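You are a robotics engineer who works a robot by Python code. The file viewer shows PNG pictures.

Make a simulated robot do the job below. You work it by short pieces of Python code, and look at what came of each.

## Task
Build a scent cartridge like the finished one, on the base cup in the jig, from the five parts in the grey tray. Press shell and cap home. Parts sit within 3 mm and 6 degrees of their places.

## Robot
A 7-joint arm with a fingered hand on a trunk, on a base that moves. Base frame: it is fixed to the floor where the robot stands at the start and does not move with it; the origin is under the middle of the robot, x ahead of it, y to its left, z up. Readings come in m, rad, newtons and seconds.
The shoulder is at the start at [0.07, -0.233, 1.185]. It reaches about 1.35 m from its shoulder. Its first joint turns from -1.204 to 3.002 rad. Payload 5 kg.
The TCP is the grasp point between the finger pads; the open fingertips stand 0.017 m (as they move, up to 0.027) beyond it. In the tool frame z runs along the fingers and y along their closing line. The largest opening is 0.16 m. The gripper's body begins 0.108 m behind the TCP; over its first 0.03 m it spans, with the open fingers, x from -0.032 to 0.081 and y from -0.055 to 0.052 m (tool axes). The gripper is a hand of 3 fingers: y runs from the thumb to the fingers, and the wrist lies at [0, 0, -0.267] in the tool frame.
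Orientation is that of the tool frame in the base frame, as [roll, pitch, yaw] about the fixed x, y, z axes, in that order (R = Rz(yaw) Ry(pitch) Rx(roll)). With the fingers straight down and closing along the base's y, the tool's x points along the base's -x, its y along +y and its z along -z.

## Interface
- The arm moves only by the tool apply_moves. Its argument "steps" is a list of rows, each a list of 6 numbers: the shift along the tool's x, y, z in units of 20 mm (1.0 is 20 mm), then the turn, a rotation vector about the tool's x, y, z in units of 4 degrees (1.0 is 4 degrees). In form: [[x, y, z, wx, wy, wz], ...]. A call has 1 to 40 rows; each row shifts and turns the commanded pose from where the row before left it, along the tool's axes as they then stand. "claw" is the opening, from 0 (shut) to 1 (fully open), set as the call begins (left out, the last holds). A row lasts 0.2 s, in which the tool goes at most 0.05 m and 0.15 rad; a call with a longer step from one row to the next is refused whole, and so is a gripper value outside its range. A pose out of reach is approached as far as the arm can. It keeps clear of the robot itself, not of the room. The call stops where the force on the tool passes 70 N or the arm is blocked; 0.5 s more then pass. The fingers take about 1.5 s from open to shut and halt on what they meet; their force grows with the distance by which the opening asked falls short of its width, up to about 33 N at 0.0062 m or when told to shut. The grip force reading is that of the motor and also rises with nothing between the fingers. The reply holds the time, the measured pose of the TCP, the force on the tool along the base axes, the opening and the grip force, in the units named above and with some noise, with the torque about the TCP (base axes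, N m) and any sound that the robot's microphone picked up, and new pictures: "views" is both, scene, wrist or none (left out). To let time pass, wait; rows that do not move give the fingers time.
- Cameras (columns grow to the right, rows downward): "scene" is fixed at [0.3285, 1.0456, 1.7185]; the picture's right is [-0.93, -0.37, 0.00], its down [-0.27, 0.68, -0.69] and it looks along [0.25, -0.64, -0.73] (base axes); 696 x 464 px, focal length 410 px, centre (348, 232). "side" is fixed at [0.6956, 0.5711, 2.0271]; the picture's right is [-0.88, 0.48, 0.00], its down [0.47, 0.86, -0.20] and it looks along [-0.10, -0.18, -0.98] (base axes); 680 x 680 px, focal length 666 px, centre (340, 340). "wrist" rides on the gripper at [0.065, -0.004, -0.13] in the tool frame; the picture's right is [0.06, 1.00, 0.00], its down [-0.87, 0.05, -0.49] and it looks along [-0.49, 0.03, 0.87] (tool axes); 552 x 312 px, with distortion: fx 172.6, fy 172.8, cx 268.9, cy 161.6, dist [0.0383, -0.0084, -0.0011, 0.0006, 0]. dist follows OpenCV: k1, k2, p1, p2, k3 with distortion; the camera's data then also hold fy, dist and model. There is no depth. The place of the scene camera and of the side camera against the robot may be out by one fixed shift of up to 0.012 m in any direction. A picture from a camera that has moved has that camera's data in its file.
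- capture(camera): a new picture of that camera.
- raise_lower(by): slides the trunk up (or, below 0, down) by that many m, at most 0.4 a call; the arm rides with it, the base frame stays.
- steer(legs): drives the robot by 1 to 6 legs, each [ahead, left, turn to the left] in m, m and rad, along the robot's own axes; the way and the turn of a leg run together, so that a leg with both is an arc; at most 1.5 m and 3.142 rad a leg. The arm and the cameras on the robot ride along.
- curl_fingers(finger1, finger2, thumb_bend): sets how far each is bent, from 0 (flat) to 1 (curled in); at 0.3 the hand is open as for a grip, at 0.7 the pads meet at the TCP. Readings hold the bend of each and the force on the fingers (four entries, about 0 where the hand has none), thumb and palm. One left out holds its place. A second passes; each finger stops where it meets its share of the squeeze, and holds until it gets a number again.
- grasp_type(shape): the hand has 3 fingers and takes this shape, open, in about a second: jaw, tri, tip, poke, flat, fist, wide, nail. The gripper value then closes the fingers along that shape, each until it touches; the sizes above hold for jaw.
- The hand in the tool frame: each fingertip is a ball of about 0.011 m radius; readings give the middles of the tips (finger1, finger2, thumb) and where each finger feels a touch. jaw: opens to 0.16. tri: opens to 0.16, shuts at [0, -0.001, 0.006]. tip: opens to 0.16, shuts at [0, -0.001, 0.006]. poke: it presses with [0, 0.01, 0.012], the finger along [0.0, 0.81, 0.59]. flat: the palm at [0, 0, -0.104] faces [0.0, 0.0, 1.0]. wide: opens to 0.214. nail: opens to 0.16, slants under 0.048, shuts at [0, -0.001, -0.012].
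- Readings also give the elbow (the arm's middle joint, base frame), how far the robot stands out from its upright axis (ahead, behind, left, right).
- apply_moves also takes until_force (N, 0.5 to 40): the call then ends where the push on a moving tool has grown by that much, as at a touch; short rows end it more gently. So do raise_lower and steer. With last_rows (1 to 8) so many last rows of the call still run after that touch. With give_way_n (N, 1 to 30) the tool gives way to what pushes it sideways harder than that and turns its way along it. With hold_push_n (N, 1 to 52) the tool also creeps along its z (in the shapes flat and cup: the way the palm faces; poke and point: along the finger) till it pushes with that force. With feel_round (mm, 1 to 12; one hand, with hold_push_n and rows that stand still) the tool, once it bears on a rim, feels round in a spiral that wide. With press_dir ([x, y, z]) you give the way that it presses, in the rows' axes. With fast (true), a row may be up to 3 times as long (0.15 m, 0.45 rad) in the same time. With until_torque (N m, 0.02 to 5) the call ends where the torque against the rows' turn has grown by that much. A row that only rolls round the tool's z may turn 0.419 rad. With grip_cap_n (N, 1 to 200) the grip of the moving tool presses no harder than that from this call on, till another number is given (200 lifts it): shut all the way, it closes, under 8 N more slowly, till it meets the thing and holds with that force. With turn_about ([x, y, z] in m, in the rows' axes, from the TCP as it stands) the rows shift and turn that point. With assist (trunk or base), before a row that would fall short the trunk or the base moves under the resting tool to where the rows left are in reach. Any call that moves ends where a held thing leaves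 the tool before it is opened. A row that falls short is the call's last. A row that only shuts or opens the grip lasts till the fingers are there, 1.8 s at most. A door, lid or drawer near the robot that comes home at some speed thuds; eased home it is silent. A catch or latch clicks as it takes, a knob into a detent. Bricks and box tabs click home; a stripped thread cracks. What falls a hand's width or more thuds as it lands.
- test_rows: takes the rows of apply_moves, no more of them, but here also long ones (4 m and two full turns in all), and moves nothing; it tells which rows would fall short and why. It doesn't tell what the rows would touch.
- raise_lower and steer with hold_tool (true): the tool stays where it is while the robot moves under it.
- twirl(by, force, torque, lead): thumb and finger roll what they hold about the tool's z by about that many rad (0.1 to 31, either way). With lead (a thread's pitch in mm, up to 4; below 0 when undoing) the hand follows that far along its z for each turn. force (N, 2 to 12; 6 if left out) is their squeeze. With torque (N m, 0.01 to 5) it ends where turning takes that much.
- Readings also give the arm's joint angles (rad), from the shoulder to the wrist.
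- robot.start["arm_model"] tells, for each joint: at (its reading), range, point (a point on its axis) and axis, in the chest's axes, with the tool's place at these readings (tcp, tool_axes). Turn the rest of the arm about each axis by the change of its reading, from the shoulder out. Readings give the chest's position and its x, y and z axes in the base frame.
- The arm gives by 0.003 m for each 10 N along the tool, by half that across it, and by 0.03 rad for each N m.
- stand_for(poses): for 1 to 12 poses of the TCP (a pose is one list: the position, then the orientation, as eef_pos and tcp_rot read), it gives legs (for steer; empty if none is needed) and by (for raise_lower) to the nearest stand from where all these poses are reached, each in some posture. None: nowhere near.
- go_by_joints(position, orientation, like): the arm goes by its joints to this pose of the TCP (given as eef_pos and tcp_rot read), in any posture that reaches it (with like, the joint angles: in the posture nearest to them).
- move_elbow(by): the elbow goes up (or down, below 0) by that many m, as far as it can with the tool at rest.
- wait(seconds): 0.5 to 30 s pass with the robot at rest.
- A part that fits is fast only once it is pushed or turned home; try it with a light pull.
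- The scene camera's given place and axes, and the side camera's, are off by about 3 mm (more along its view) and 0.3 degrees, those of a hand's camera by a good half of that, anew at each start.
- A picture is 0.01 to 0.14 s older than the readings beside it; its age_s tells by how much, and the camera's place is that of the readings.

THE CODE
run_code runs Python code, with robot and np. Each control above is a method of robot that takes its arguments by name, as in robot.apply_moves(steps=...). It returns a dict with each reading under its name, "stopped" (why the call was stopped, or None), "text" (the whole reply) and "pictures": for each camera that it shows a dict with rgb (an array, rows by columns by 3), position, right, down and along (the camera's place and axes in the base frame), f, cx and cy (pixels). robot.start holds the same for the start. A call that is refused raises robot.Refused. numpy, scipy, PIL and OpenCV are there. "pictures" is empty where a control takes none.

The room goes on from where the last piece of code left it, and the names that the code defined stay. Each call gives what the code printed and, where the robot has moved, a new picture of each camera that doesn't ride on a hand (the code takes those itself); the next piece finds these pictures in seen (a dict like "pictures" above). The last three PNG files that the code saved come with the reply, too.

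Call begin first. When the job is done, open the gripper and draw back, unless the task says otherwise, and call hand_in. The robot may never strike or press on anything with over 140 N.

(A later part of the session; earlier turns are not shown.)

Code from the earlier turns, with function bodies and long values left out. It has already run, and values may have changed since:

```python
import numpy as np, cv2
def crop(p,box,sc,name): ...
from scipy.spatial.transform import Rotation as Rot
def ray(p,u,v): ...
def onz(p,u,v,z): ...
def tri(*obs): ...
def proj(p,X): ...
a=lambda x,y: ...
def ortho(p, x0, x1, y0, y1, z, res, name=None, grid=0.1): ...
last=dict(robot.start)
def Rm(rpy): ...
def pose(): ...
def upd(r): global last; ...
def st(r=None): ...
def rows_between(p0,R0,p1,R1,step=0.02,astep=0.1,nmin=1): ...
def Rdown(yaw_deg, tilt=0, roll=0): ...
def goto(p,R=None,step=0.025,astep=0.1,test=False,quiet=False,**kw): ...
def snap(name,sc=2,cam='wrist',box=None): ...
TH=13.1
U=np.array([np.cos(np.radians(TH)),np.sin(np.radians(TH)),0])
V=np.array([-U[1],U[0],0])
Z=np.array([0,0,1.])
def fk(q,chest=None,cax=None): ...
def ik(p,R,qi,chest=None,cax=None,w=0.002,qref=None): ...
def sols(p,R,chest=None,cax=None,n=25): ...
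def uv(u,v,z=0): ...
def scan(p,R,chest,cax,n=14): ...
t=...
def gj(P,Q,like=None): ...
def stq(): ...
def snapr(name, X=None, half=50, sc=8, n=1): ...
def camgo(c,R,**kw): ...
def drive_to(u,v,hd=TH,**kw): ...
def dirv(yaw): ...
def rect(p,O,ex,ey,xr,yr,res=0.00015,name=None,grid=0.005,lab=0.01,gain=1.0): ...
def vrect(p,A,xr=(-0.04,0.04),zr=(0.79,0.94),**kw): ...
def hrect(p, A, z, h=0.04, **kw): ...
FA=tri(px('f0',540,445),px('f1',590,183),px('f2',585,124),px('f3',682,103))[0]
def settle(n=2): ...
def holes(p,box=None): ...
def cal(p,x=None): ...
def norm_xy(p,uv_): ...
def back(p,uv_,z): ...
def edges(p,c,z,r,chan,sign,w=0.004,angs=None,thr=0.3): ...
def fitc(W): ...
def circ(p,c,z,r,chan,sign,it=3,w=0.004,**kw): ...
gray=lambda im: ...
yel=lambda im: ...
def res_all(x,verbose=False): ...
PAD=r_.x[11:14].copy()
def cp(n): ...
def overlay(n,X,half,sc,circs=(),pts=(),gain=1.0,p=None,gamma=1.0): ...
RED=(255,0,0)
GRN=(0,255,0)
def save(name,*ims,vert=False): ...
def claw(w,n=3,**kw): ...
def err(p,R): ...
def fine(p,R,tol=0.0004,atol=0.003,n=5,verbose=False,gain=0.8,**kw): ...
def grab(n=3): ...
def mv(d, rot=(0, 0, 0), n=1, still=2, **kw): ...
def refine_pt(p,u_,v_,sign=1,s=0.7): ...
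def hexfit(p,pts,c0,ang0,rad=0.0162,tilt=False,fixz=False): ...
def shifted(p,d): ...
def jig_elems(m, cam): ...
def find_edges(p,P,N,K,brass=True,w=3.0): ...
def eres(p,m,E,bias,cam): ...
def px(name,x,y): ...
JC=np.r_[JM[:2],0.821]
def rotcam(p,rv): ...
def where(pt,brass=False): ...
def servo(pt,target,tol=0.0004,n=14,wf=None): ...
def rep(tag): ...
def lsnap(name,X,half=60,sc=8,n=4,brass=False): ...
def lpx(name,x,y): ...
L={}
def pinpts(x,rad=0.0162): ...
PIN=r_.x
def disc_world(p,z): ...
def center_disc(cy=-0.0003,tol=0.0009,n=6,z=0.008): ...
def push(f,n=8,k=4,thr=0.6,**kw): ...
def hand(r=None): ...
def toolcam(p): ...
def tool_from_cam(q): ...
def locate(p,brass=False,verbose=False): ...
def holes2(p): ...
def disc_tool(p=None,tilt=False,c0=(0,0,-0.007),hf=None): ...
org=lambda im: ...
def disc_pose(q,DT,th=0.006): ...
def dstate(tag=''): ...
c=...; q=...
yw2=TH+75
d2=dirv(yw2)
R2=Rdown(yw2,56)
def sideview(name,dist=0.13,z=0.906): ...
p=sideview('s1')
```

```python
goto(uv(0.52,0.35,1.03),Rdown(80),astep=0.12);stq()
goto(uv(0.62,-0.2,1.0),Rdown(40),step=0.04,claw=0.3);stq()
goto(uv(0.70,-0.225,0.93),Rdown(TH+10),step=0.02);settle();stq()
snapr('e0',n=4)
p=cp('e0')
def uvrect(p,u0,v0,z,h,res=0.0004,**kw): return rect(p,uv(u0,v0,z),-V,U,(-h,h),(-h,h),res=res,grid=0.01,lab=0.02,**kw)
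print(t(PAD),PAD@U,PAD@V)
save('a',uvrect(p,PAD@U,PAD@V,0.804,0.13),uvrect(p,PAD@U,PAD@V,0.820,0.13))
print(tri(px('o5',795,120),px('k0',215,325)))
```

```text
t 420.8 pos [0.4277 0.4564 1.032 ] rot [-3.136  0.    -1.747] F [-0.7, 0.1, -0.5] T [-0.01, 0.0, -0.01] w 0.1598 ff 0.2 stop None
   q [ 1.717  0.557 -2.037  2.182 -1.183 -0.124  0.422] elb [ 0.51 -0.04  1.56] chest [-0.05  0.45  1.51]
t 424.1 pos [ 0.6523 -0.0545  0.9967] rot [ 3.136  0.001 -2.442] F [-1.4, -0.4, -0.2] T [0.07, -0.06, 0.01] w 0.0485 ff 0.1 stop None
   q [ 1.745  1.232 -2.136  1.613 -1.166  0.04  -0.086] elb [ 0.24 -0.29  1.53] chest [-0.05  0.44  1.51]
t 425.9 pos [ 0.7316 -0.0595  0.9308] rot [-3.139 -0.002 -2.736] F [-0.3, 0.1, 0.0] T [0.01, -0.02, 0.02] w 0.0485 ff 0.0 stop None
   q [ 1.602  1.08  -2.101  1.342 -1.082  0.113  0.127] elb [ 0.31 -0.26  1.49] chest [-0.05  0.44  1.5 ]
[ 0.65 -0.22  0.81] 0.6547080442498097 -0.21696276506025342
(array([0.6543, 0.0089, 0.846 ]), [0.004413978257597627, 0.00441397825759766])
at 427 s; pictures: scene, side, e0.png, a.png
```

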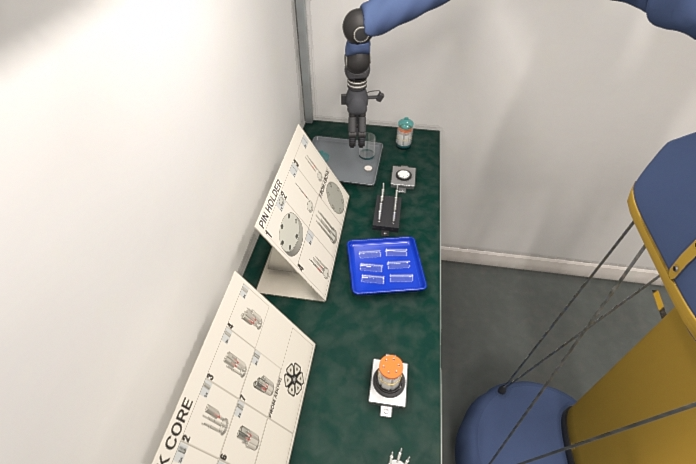

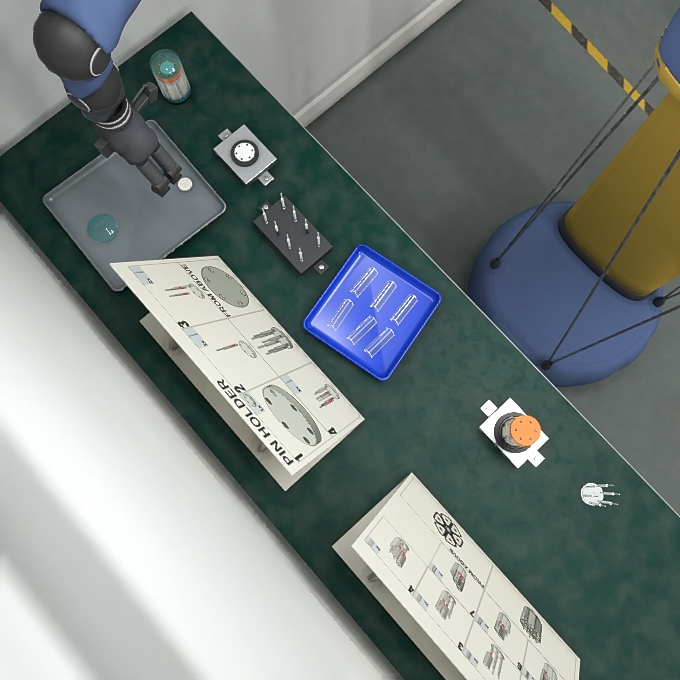

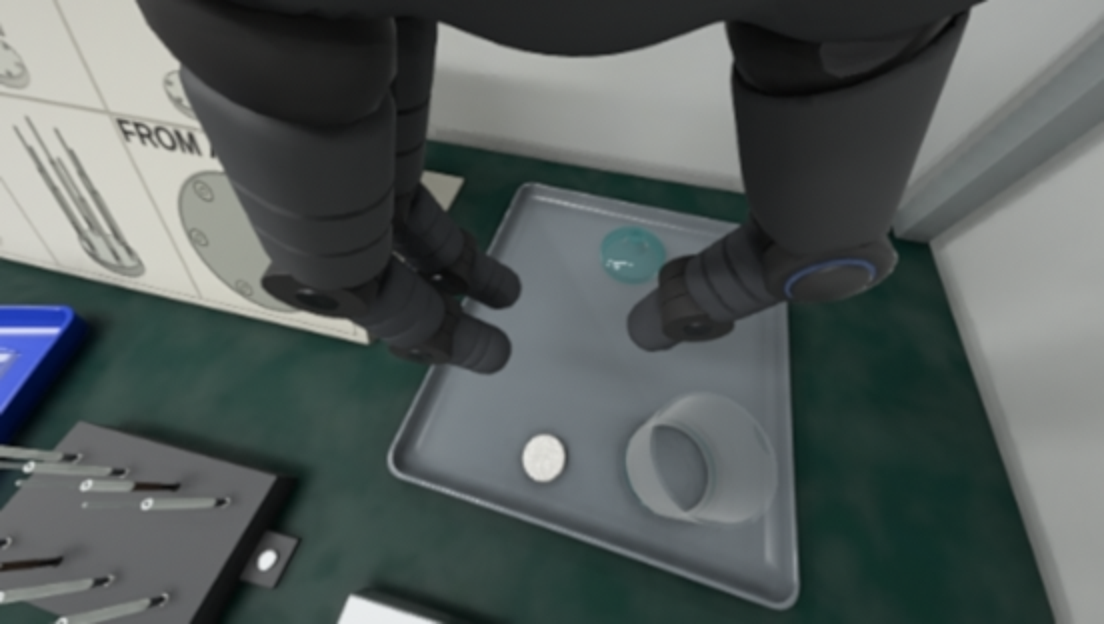

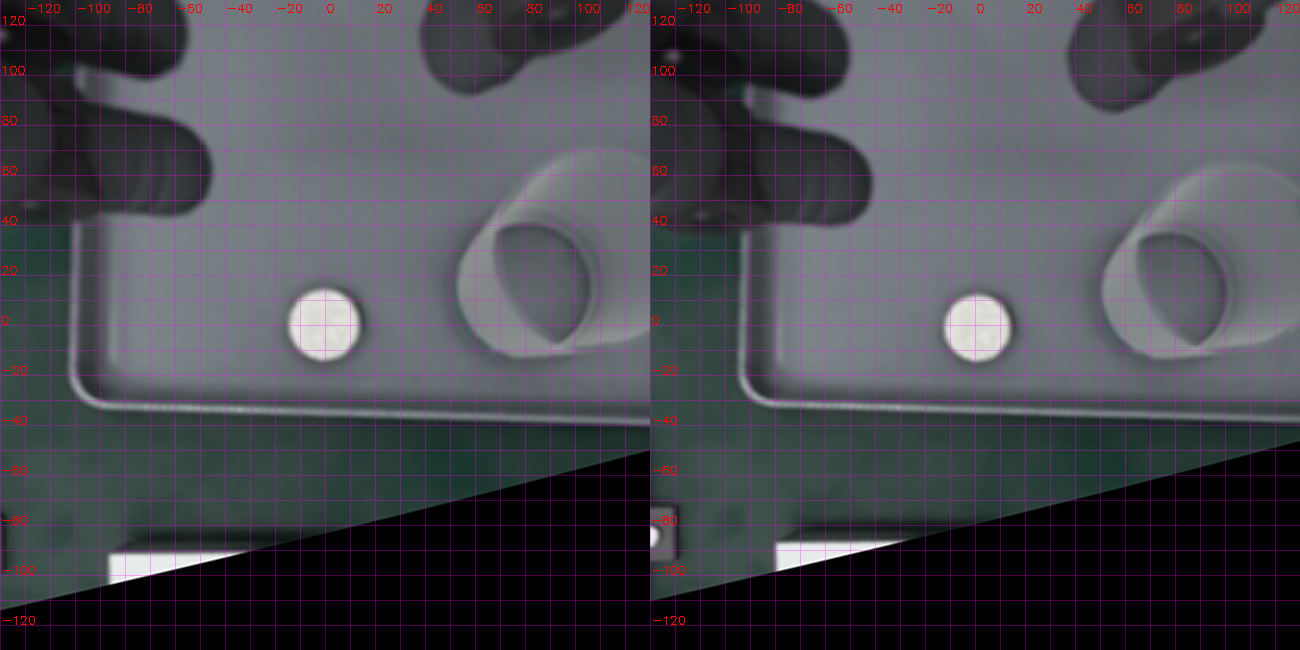

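```python
Rp=Rdown(TH-90)
goto(uv(0.68,-0.21,0.98),Rdown(TH-40),astep=0.14);goto(uv(0.68,-0.21,0.98),Rp,astep=0.14);stq()
r=upd(robot.grasp_type(shape='poke'));print(r['text'])
snapr('e1');
```

```text
t 428.4 pos [ 0.7096 -0.048   0.9786] rot [ 3.138 -0.001  2.67 ] F [0.0, -0.4, -0.4] T [0.02, 0.0, -0.01] w 0.0485 ff 0.1 stop None
t 430.4 pos [ 0.7089 -0.0496  0.9811] rot [-3.139  0.005  1.8  ] F [0.0, 0.3, 0.0] T [-0.03, 0.05, 0.03] w 0.0485 ff 0.1 stop None
   q [ 1.559  1.161 -1.895  1.443 -1.241  0.026  1.874] elb [ 0.28 -0.28  1.49] chest [-0.05  0.44  1.5 ]
time_s: 432.0
eef_pos: [0.7089, -0.0496, 0.9811]
tcp_rot: [-3.139, 0.005, 1.8]
force: [0.4, -1.0, 0.9]
ft_torque: [0.0, 0.0, -0.03]
width: 0.0
finger_force: 0.1
shape: poke
bend: [0.7, 0.71, 1.0]
finger forces: [0.1, 0.1, 0.0, 0.0, 0.0, 0.1]
fingertips: [[0.015, 0.0242, -0.0189], [-0.0147, 0.0235, -0.0192], [-0.0007, 0.0308, -0.016]]
joint angles: [1.559, 1.161, -1.895, 1.445, -1.241, 0.024, 1.874]
elbow: [0.3358, -0.205, 1.4856]
trunk travel left (down, up): [-0.893, 0.047]
robot x, y, heading: [-0.16, 0.426, 0.243]
stands out: [0.819, 0.28, 0.28, 0.826]
chest position: [-0.1505, 0.4202, 1.5001]
chest axes: [[0.9707, 0.2404, -0.0039], [-0.2404, 0.9707, 0.0062], [0.0052, -0.005, 1.0]]
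at 432 s; pictures: scene, side, e1.png
```

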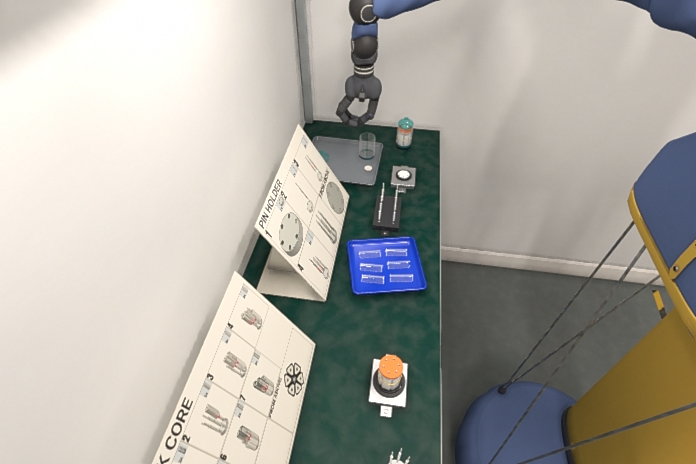

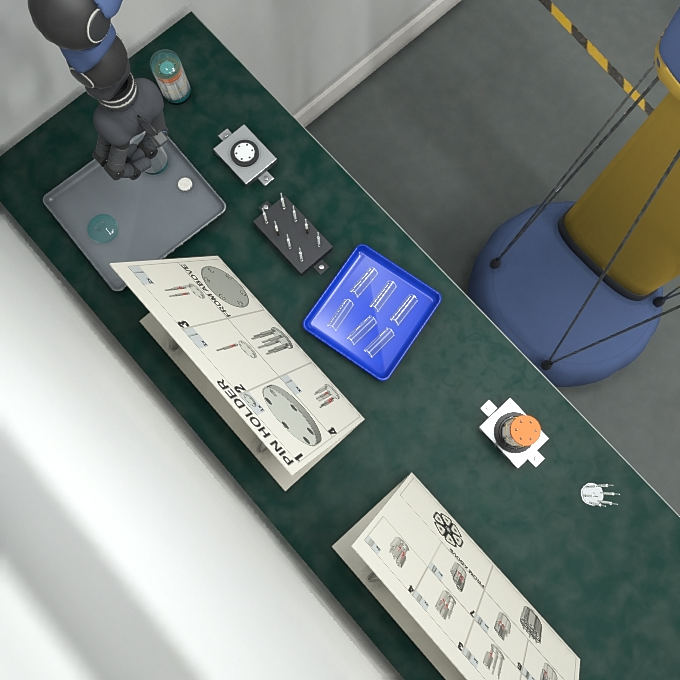

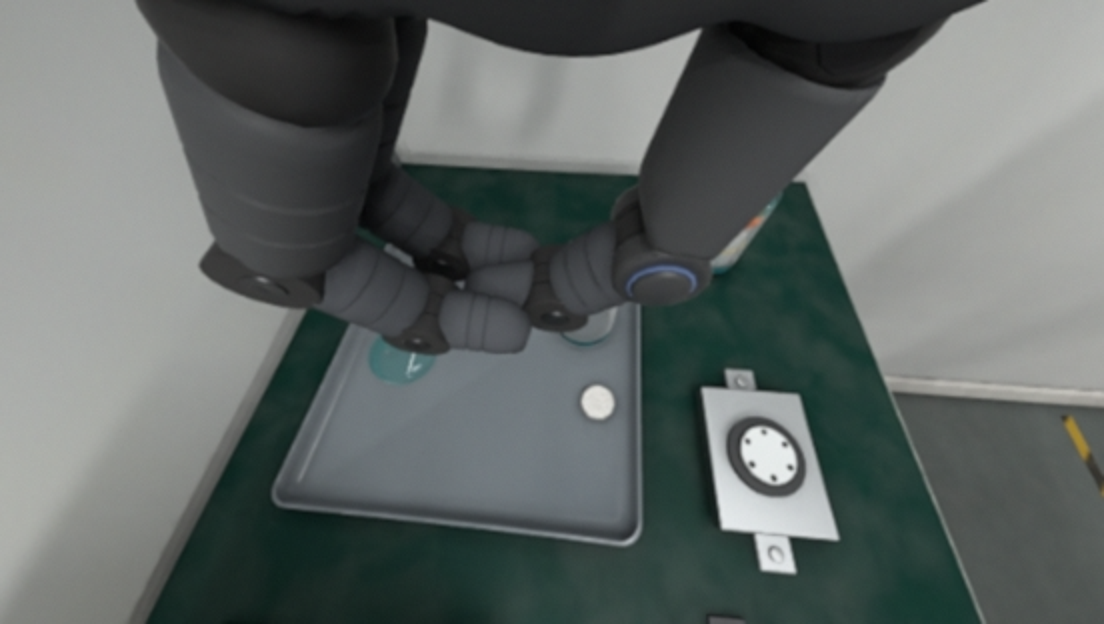

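```python
upd(robot.grasp_type(shape='jaw'));claw(0.3,6)
def pad_world(p,c,z,**kw):
    x,sd,e=circ(p,c[:2],z,0.0136,gray,-1,w=0.006,**kw);return x,sd,len(e)
g=np.r_[PAD[:2],0.90]+Rp[:,1]*0.0385
goto(g,Rp,step=0.015);settle();print(pad_world(cal(grab()),PAD,0.809))
g[2]=0.836
goto(g,Rp,step=0.012,until_force=3);settle()
p=cal(grab());i0=overlay('_',PAD,(70,50),5,p=p)
r=push(2.5);hand()
p=cal(grab());save('a',i0,overlay('_',PAD,(70,50),5,p=p))
```

```text
t 438.7 pos [ 0.7266 -0.0564  0.8994] rot [3.14  0.002 1.802] F [-0.4, 0.0, 0.6] T [0.02, 0.02, 0.02] w 0.0485 ff 0.1 stop None
(array([ 0.6854, -0.062 ,  0.0137]), np.float64(9.37807012067645e-05), 36)
t 442.1 pos [ 0.7263 -0.0521  0.8357] rot [-3.139 -0.009  1.8  ] F [-0.3, -0.4, 0.2] T [-0.01, 0.0, 0.0] w 0.0485 ff 0.0 stop None
  push [0.7245, -0.0526, 0.8298] [0.11, -0.29, 0.13] [0.04, -0.04, 0.0] [0.0, 0.0, 0.0, 0.0, 0.1, 0.1] None
  push [0.7248, -0.0526, 0.8281] [-0.05, 0.16, 1.68] [-0.04, 0.18, -0.02] [0.0, 0.1, 0.1, 0.0, 4.3, 0.0] None
   w 0.0472 ff 0.2 [0.0, 0.1, 0.1, 0.0, 4.3, 0.0] tips [ 14.   33.9   5.7 -14.8  33.7   5.9   0.2 -36.1   5.5] touch [None, None, [-4.2, -39.8, 18.9]]
at 446 s; pictures: scene, side, a.png
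```

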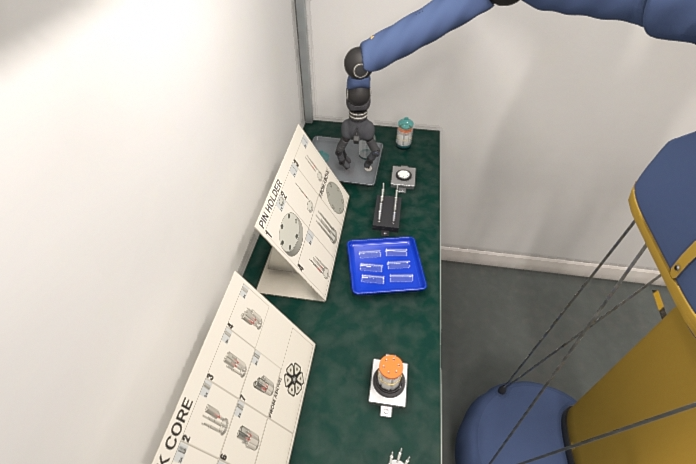

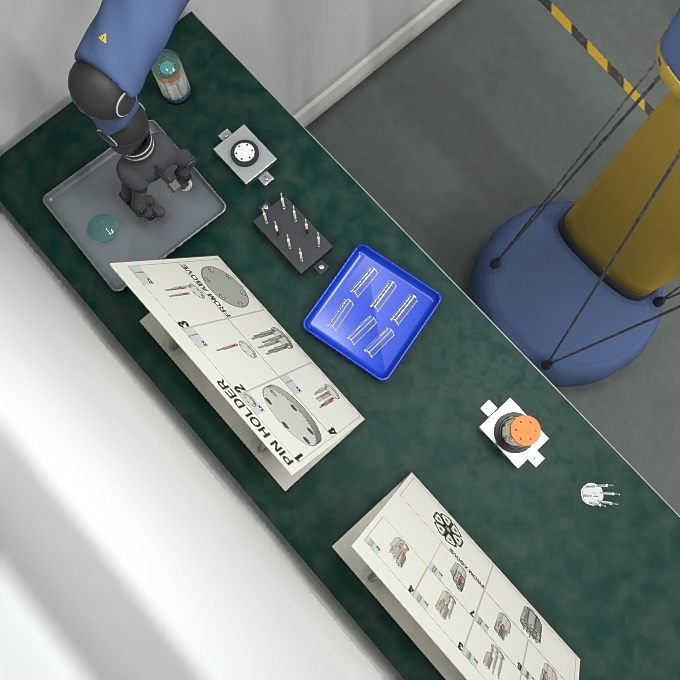

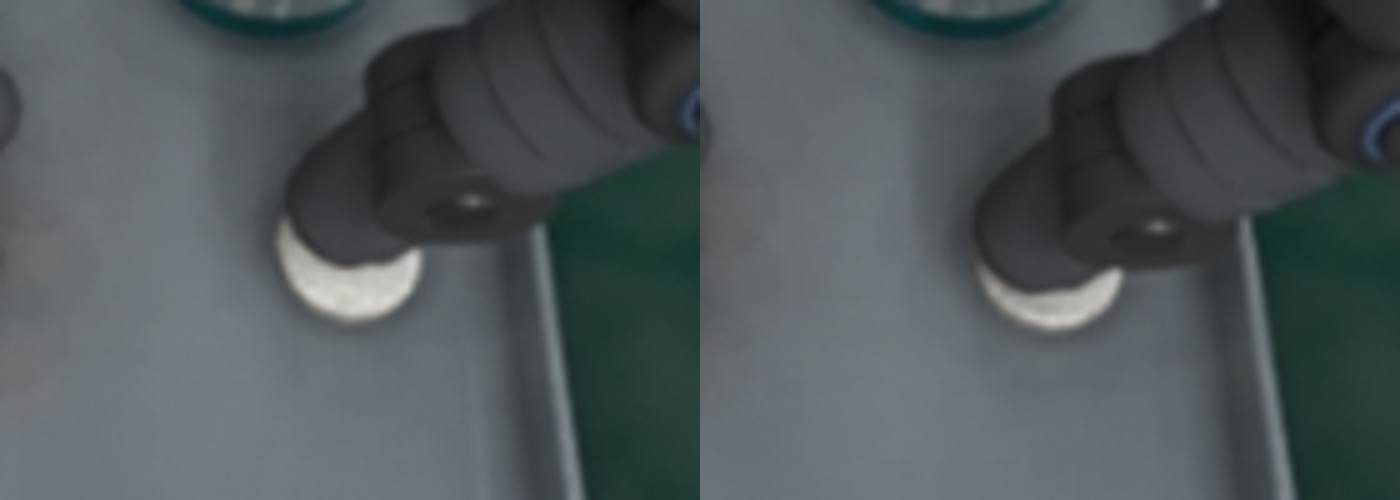

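```python
dd=(U*0.06+V*0.02);dd/=np.linalg.norm(dd)
r=mv(dd*0.008,n=4,hold_push_n=2);st();hand();print(r.get('mean force'))
p=cal(grab());save('a',overlay('_',PAD,(70,50),7,p=p,circs=[(PAD,0.809,0.0136,RED)]))
```

```text
t 447.7 pos [ 0.7311 -0.048   0.828 ] rot [-3.138 -0.005  1.8  ] F [-1.1, 0.0, 2.9] T [0.01, 0.1, -0.03] w 0.0472 ff 0.0 stop None
   w 0.0472 ff 0.0 [0.0, 0.1, 0.0, 0.1, 3.2, 0.0] tips [ 14.   33.9   5.7 -14.8  33.7   5.9   0.2 -36.1   5.5] touch [None, None, [-4.6, -39.7, 18.4]]
[-0.16, -0.07, 1.56]
at 448 s; pictures: scene, side, a.png
```

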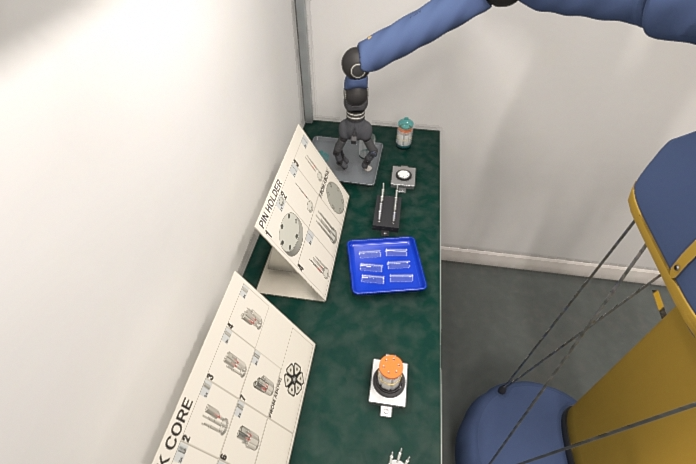

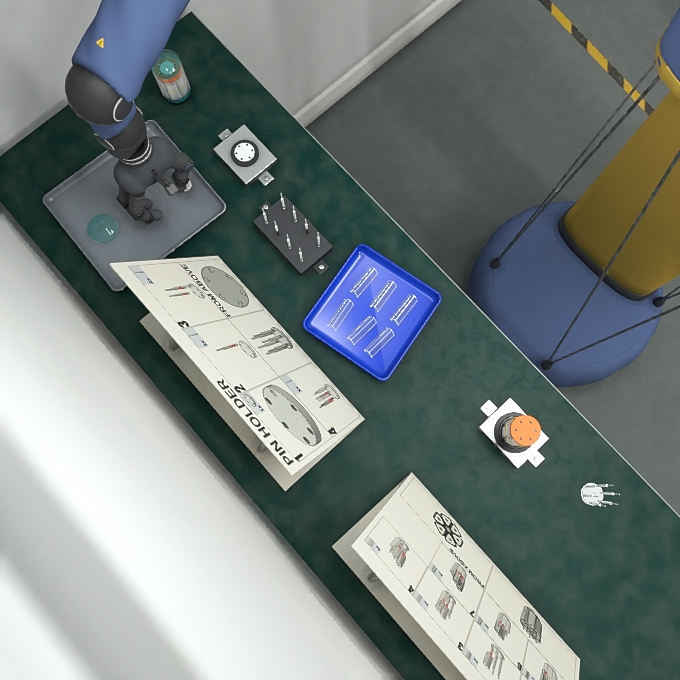

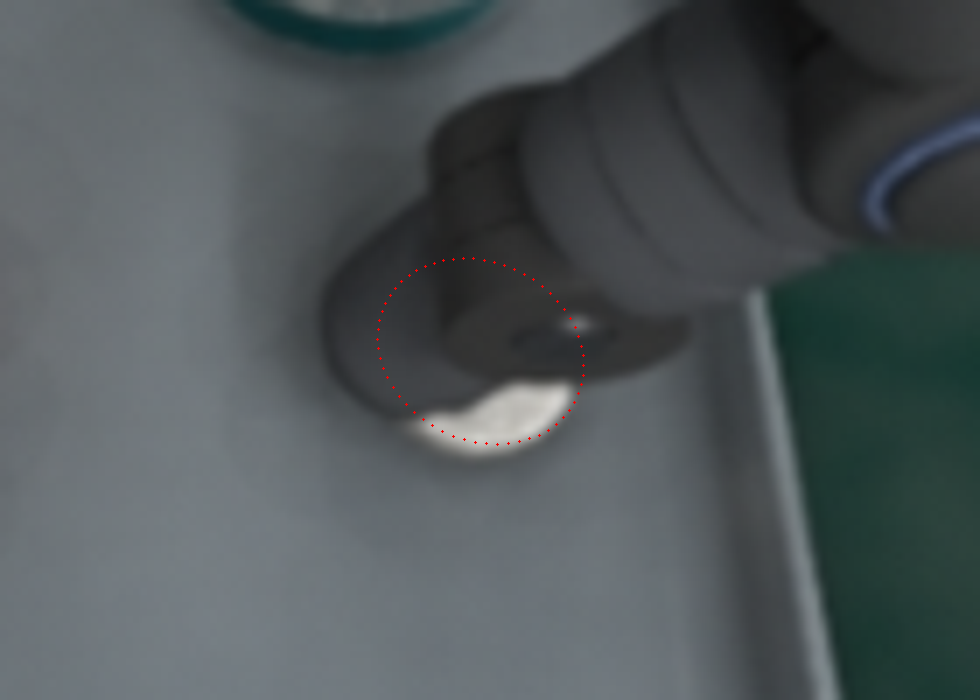

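```python
mv((0,0,0.05),n=4)
r=upd(robot.curl_fingers(finger1=0.55,finger2=0.55,thumb_bend=0.3));hand()
th=np.array(last['fingertips'][2])
Rp2=Rot.from_rotvec(-V*np.radians(-8)).as_matrix()@Rp
if (Rp2[:,1]@Z)<0: Rp2=Rot.from_rotvec(V*np.radians(-8)).as_matrix()@Rp
print(Rp2)
g=np.r_[PAD[:2],0.809+0.011+0.03]-Rp2@th
print(goto(g,Rp2,test=True))
goto(g,Rp2,step=0.015);settle();stq()
p=cal(grab());P,R=tool_from_cam(p);tw=P+R@th;print(tw,pad_world(p,PAD,0.809,angs=range(30,200,10)))
save('a',overlay('_',PAD,(70,50),7,p=p,circs=[(PAD,0.809,0.0136,RED)],pts=[(np.r_[tw[:2],0.809][None],GRN)]))
```

```text
w 0.0727 ff 0.1 [0.0, 0.0, 0.0, 0.0, 0.0, 0.0] tips [ 15.6  39.7   5.6 -14.3  39.7   6.1  -0.4 -46.9   5.2] touch []
[[-0.2267  0.9645  0.1356]
 [ 0.974   0.2244  0.0315]
 [ 0.      0.1392 -0.9903]]
every row is in reach
fingertips at the last pose, as now bent (base frame): [[0.766, -0.029, 0.861], [0.773, -0.058, 0.861], [0.685, -0.062, 0.849]]
t 451.7 pos [ 0.7308 -0.054   0.8614] rot [3.002 0.    1.795] F [-0.3, -0.9, 0.2] T [0.01, 0.02, -0.01] w 0.0739 ff 0.1 stop None
   q [ 1.353  1.141 -1.885  1.377 -0.913 -0.038  1.84 ] elb [ 0.28 -0.27  1.44] chest [-0.05  0.44  1.51]
[ 0.6859 -0.0615  0.8488] (array([ 0.6869, -0.0608,  0.0135]), np.float64(0.00010266490240341475), 17)
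at 453 s; pictures: scene, side, a.png
```

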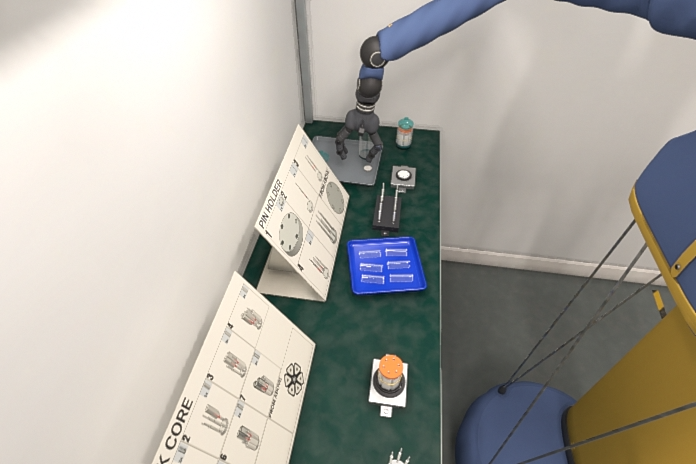

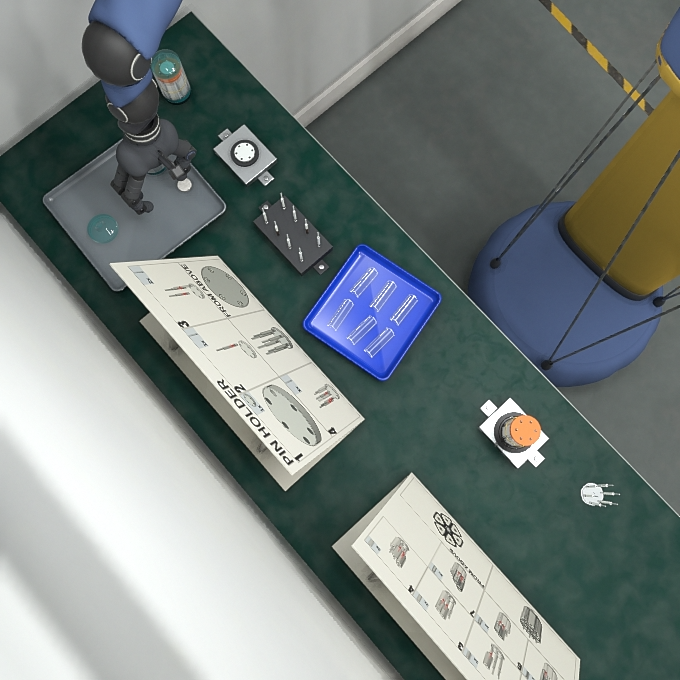

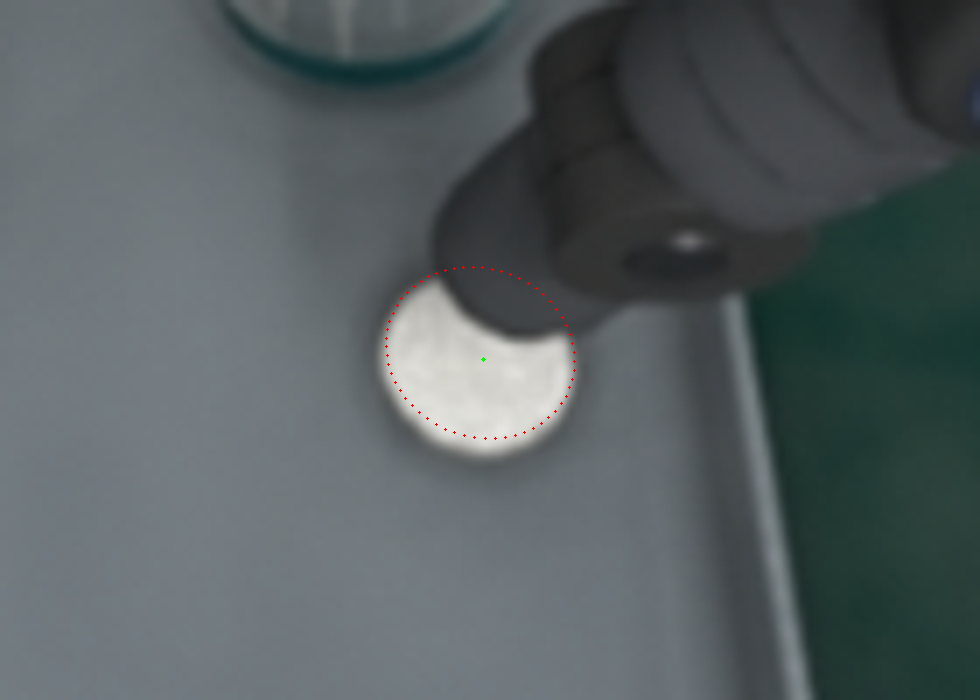

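```python
print(last['bend'])
mv((0,0,0.015),n=2,grip_cap_n=200);hand();print(last['bend'])
r=upd(robot.curl_fingers(thumb_bend=0.3));hand();print(last['bend'])
r=upd(robot.wait(seconds=1));hand();print(last['bend'])
snapr('e2');
```

```text
[0.55, 0.55, 0.52]
   w 0.0984 ff 0.1 [0.1, 0.1, 0.1, 0.0, 0.0, 0.0] tips [ 15.6  39.7   5.6 -14.5  41.2   5.7  -0.3 -72.5   9.3] touch []
[0.55, 0.55, 0.52]
   w 0.1204 ff 0.0 [0.0, 0.0, 0.1, 0.1, 0.0, 0.0] tips [ 15.6  39.7   5.6 -14.5  41.2   5.7   0.3 -93.5   3.7] touch []
[0.55, 0.55, 0.31]
   w 0.1215 ff 0.0 [0.0, 0.0, 0.0, 0.1, 0.0, 0.0] tips [ 15.6  39.7   5.6 -14.5  41.2   5.7   0.  -95.8   2.1] touch []
[0.55, 0.55, 0.31]
at 456 s; pictures: scene, side, e2.png
```

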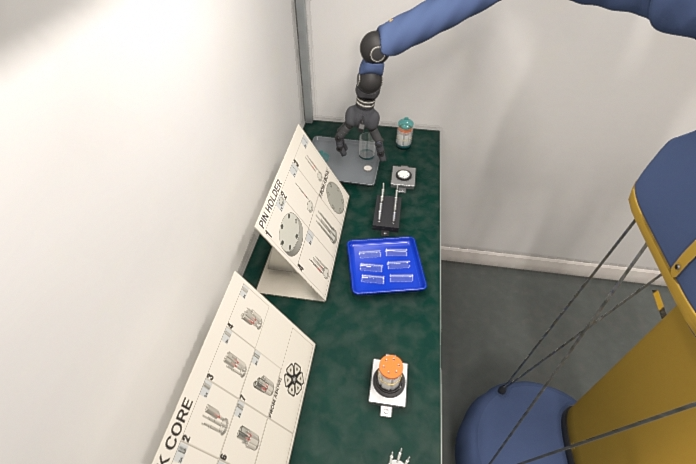

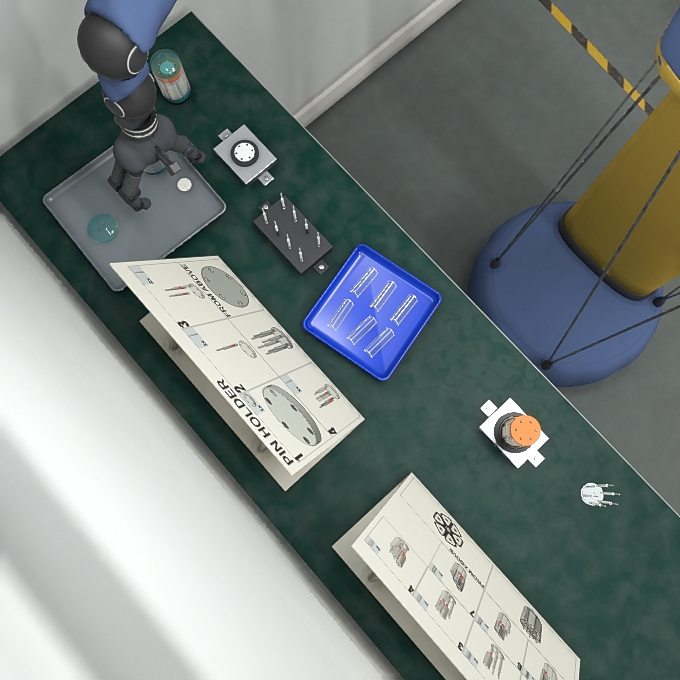

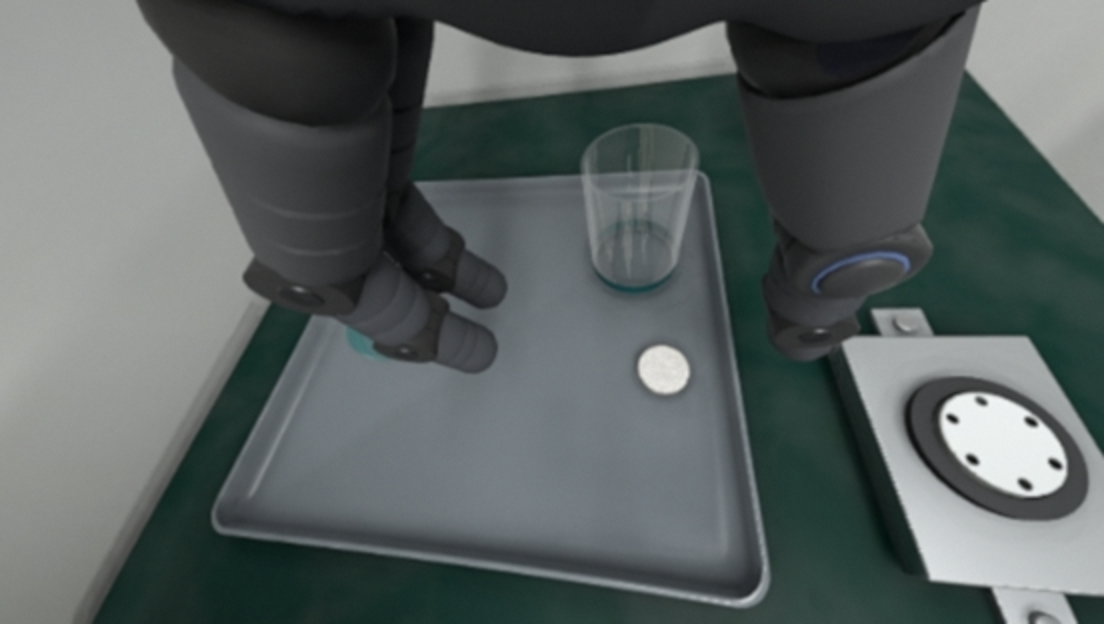

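```python
pr1=cp('r1');capx=tri(px('c2',515,48),(pr1,552-682/2-0.5,312-146/2-0.5));print(capx,t(capx[0]))
CAP=capx[0].copy()
th=np.array(last['fingertips'][2])
Rp2=Rot.from_rotvec(V*np.radians(-11)).as_matrix()@Rp
print(Rp2[:,1])
g=np.r_[0.6869,-0.0612,0.809+0.011+0.025]-Rp2@th
goto(g,Rp2,step=0.012);settle();stq()
p=cal(grab());P,R=tool_from_cam(p);tw=P+R@th;pw=pad_world(p,PAD,0.809,angs=range(30,200,10));print(tw,pw)
mv(np.r_[pw[0][:2]-tw[:2]-U[:2]*0.001,0.826-tw[2]],n=3,until_force=3)
r=push(2.5);hand()
dd=(U+V*0.8);dd/=np.linalg.norm(dd)
p=cal(grab());i0=overlay('_',PAD,(70,50),5,p=p,circs=[(pw[0],0.809,0.0136,RED)])
r=mv(dd*0.008,n=4,hold_push_n=2.5);st();hand();print(r.get('mean force'))
p=cal(grab());save('a',i0,overlay('_',PAD,(70,50),5,p=p,circs=[(pw[0],0.809,0.0136,RED)]))
```

```text
(array([ 0.8674, -0.0541,  0.8403]), [0.00016928114650334883, 0.00016928114650339952]) [ 0.83 -0.25  0.84]
[0.9561 0.2225 0.1908]
t 457.8 pos [ 0.7786 -0.0381  0.8661] rot [ 2.951 -0.001  1.795] F [-1.5, 0.2, -0.6] T [0.06, -0.06, 0.02] w 0.1215 ff 0.1 stop None
   q [ 1.339  1.093 -1.848  1.299 -0.888 -0.031  1.815] elb [ 0.31 -0.26  1.43] chest [-0.05  0.44  1.5 ]
[ 0.6872 -0.0582  0.8456] (array([ 0.6883, -0.0607,  0.0134]), np.float64(6.504371264211663e-05), 16)
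  push [0.7781, -0.041, 0.8416] [0.24, 0.07, 0.2] [-0.03, 0.12, 0.01] [0.1, 0.0, 0.0, 0.0, 1.6, 0.1] None
  push [0.7782, -0.0412, 0.8409] [0.53, 0.48, 1.81] [-0.03, 0.19, -0.07] [0.0, 0.0, 0.1, 0.0, 2.1, 0.0] None
   w 0.1252 ff 1.0 [0.0, 0.0, 0.1, 0.0, 2.1, 0.0] tips [ 15.6  39.7   5.6 -14.5  41.2   5.7   0.  -98.6   2.2] touch [None, None, [0.3, -100.4, 10.9]]
t 464.9 pos [ 0.7847 -0.0349  0.8395] rot [2.954 0.    1.796] F [-0.3, -0.9, 2.1] T [-0.05, 0.21, 0.06] w 0.1263 ff 1.0 stop None
   w 0.1263 ff 1.0 [0.0, 0.1, 0.0, 0.0, 2.1, 0.0] tips [ 15.6  39.7   5.6 -14.5  41.2   5.7   0.1 -99.8   1.1] touch [None, None, [-0.4, -102.0, 11.8]]
[-0.02, -0.86, 1.62]
at 465 s; pictures: scene, side, a.png
```

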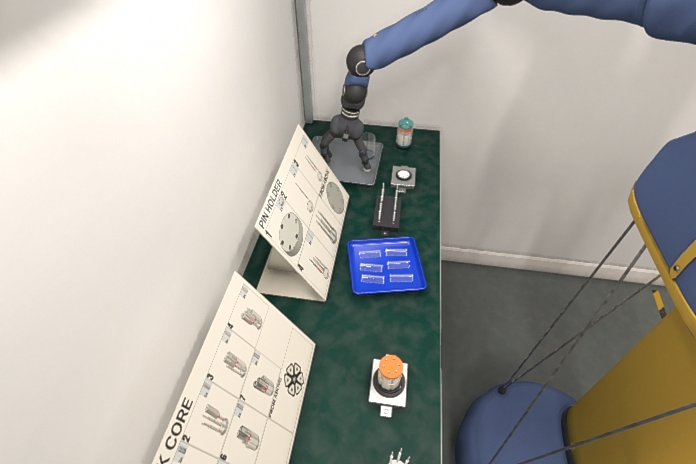

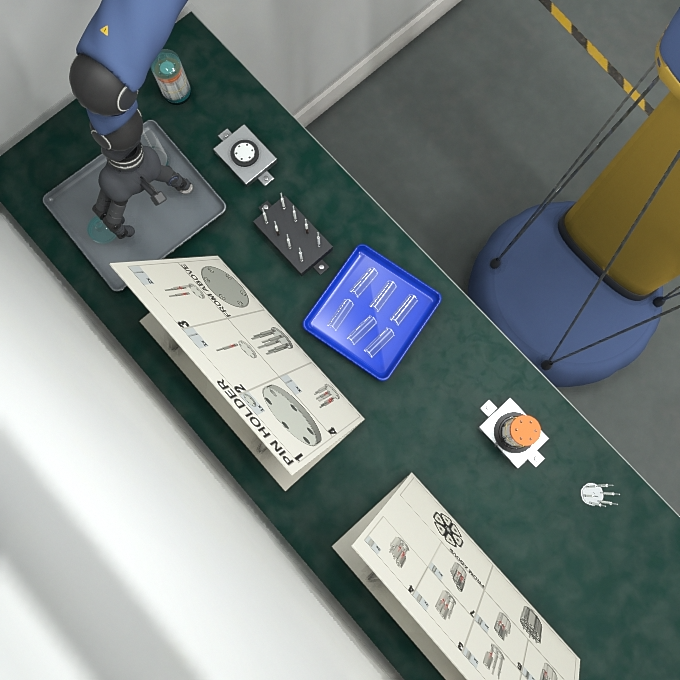

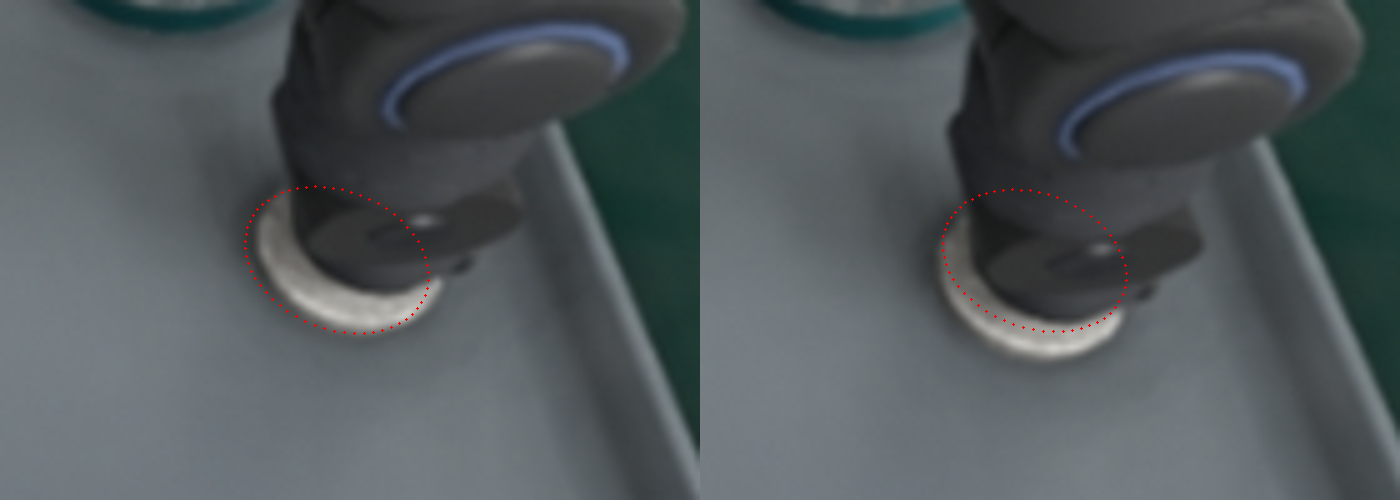

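```python
r=mv((U+V)*0.025,n=10,hold_push_n=2.5);st();hand()
p=cal(grab());P,R=tool_from_cam(p);i0=overlay('_',P+R@th,(70,50),5,p=p)
r=mv(U*0.03,n=10,hold_push_n=2.5);st();hand()
mv((0,0,0.07),n=7);st()
p=cal(grab());P,R=tool_from_cam(p);tw=P+R@th
pw=pad_world(p,tw,0.809);print(pw,t(np.r_[pw[0][:2],0]))
save('a',i0,overlay('_',np.r_[tw[:2],0.809],(70,50),5,p=p,circs=[(pw[0],0.809,0.0136,RED)]))
```

```text
t 467.4 pos [ 0.803  -0.0058  0.8402] rot [2.952 0.001 1.795] F [-0.3, -0.5, 1.6] T [0.0, 0.14, 0.04] w 0.1264 ff 1.0 stop None
   w 0.1264 ff 1.0 [0.0, 0.1, 0.0, 0.1, 1.3, 0.0] tips [ 15.6  39.7   5.6 -14.5  41.2   5.7   0.1 -99.8   1.1] touch [None, None, [0.5, -102.3, 11.7]]
t 470.2 pos [0.8307 0.0007 0.8395] rot [2.952 0.001 1.795] F [-0.1, -0.6, 1.8] T [-0.02, 0.1, 0.0] w 0.1266 ff 0.7 stop None
   w 0.1266 ff 0.7 [0.0, 0.0, 0.1, 0.1, 1.0, 0.0] tips [ 15.6  39.7   5.6 -14.5  41.2   5.7   0.1 -99.8   1.1] touch [None, None, [-0.3, -101.3, 11.9]]
t 472.0 pos [0.8319 0.0018 0.9111] rot [2.948 0.    1.795] F [-0.1, -0.9, 0.1] T [-0.02, -0.02, 0.0] w 0.1254 ff 0.1 stop None
(array([ 0.7336, -0.0214,  0.0138]), np.float64(8.970880489934095e-05), 36) [ 0.71 -0.19  0.  ]
at 472 s; pictures: scene, side, a.png
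```

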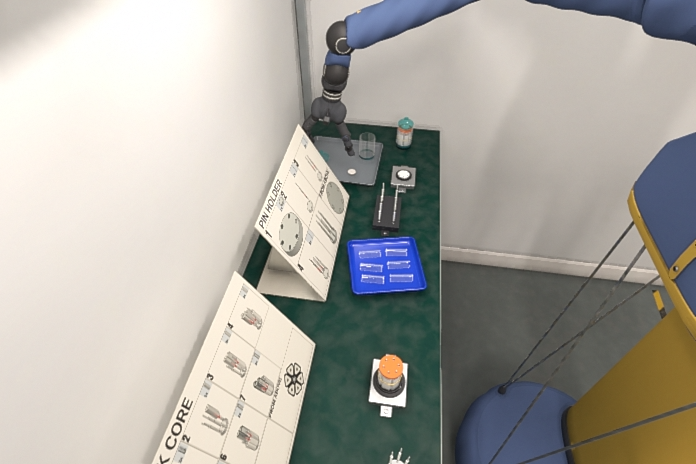

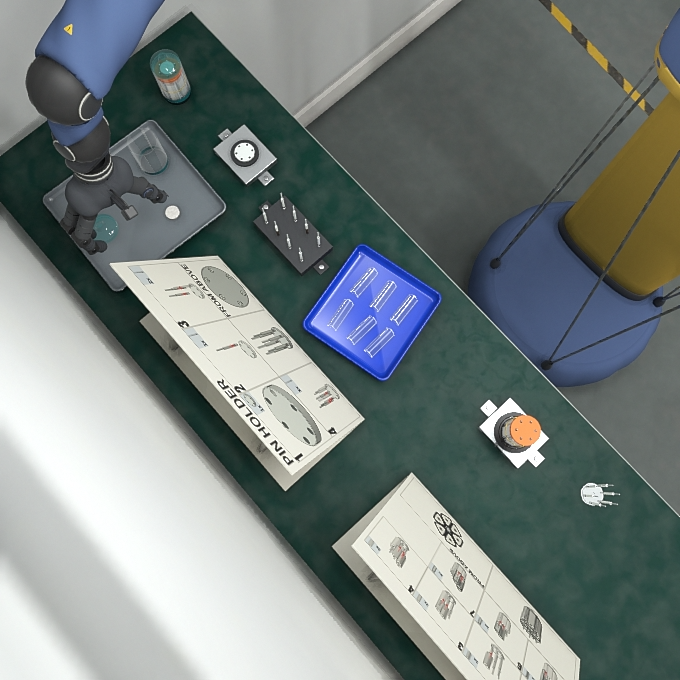

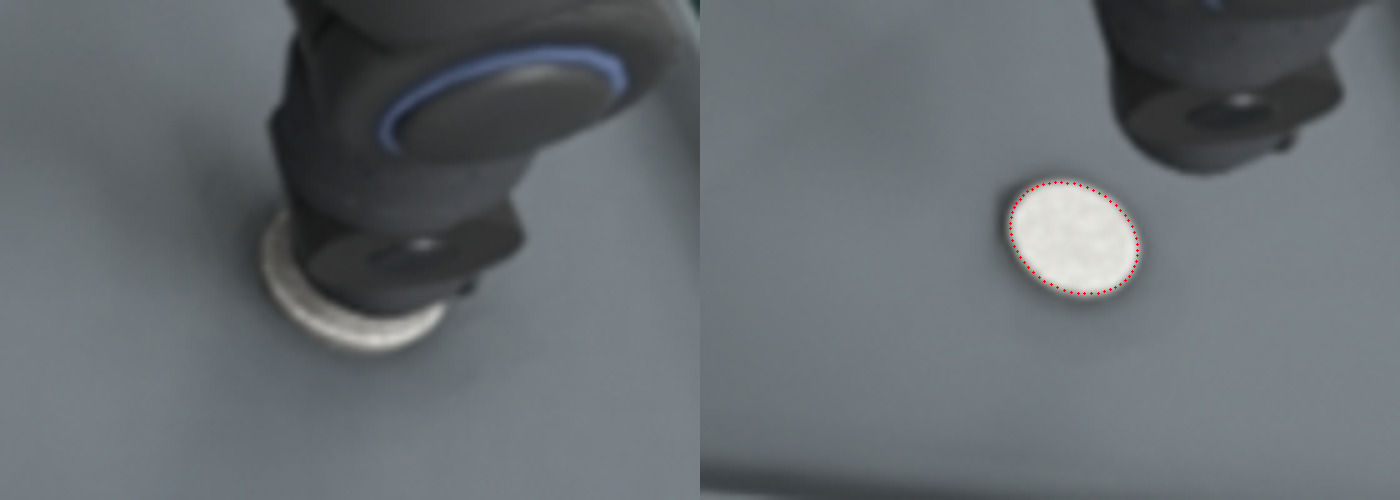

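```python
PAD=np.r_[pw[0][:2],0.809]
goto(uv(0.68,-0.22,1.0),Rp,step=0.02)
upd(robot.grasp_type(shape='nail'));claw(0.225,6)
Rq=Rdown(93)
goto(uv(0.68,-0.22,1.0),Rdown(10),astep=0.14);goto(np.r_[PAD[:2],0.98],Rq,astep=0.14);stq()
goto(np.r_[PAD[:2],0.87]-Rq[:,1]*0.002,Rq,step=0.02)
goto(np.r_[PAD[:2],0.818]-Rq[:,1]*0.002,Rq,step=0.012,until_force=3);settle()
def pad_tool(z,c=(0,0.002),p=None,angs=None):
    p=p or grab(3);tc=toolcam(p)
    x,sd,e=circ(tc,np.array(c),z,0.0136,gray,-1,w=0.005,angs=angs);return x,sd,len(e)
for i in range(5):
    x,sd,k=pad_tool(pose()[0][2]-0.8095);print(x,sd,k)
    e=np.array([x[0],x[1]-0.002,0])
    if np.linalg.norm(e)<0.0008:break
    mv(pose()[1]@e*0.7+Z*0.001*(-1)**i)
r=push(3);hand()
p=cal(grab());save('a',overlay('_',pose()[0],(70,50),7,p=p));print(pad_tool(-0.006))
```

```text
t 474.3 pos [ 0.71   -0.0609  1.0011] rot [3.136 0.003 1.8  ] F [0.6, -0.4, 0.2] T [0.03, 0.01, 0.03] w 0.1254 ff 0.1 stop None
t 481.3 pos [ 0.7124 -0.0591  0.999 ] rot [ 3.136 -0.01  -2.958] F [0.7, 0.1, 0.1] T [0.02, -0.02, -0.02] w 0.034 ff 0.1 stop None
t 484.0 pos [ 0.7355 -0.022   0.9798] rot [-3.14  -0.004 -1.521] F [-0.7, -0.1, -0.8] T [-0.02, 0.0, 0.0] w 0.0343 ff 0.0 stop None
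   q [ 1.602  1.068 -2.046  1.384 -1.131  0.084 -1.045] elb [ 0.32 -0.25  1.52] chest [-0.05  0.44  1.53]
t 485.6 pos [ 0.7353 -0.0227  0.8715] rot [-3.139 -0.002 -1.521] F [-1.0, 0.3, 0.5] T [0.03, 0.02, -0.01] w 0.0343 ff 0.1 stop None
t 488.1 pos [ 0.7355 -0.0162  0.8178] rot [-3.141  0.    -1.521] F [0.1, 0.0, 0.0] T [-0.02, -0.02, 0.01] w 0.0343 ff 0.1 stop None
[0.004  0.0016 0.0138] 0.00012003276464358495 36
[0.0013 0.0015 0.0137] 0.00016957294140479878 36
[0.0002 0.0015 0.0136] 0.000172063807537778 36
  push [0.7355, -0.0236, 0.8109] [-0.17, 0.01, -0.06] [-0.05, 0.01, 0.02] [0.1, 0.1, 0.0, 0.0, 0.1, 0.0] None
  push [0.7363, -0.0219, 0.8019] [0.23, 0.16, 0.42] [0.0, 0.03, -0.01] [0.8, 1.4, 0.1, 0.0, 0.3, 0.1] None
  push [0.7363, -0.022, 0.8018] [-0.55, 0.34, 3.04] [-0.01, 0.15, -0.01] [3.0, 3.4, 0.0, 0.0, 0.0, 0.0] None
   w 0.0355 ff 0.1 [3.0, 3.4, 0.0, 0.0, 0.0, 0.0] tips [ 15.4  28.2 -12.7 -15.   27.9 -12.1  -0.3 -29.5 -12.9] touch [[15.1, 21.2, -0.5], [-16.2, 21.8, -1.1], None]
(array([-0.    ,  0.0014,  0.0136]), np.float64(0.00016335837917908177), 36)
at 496 s; pictures: scene, side, a.png
```

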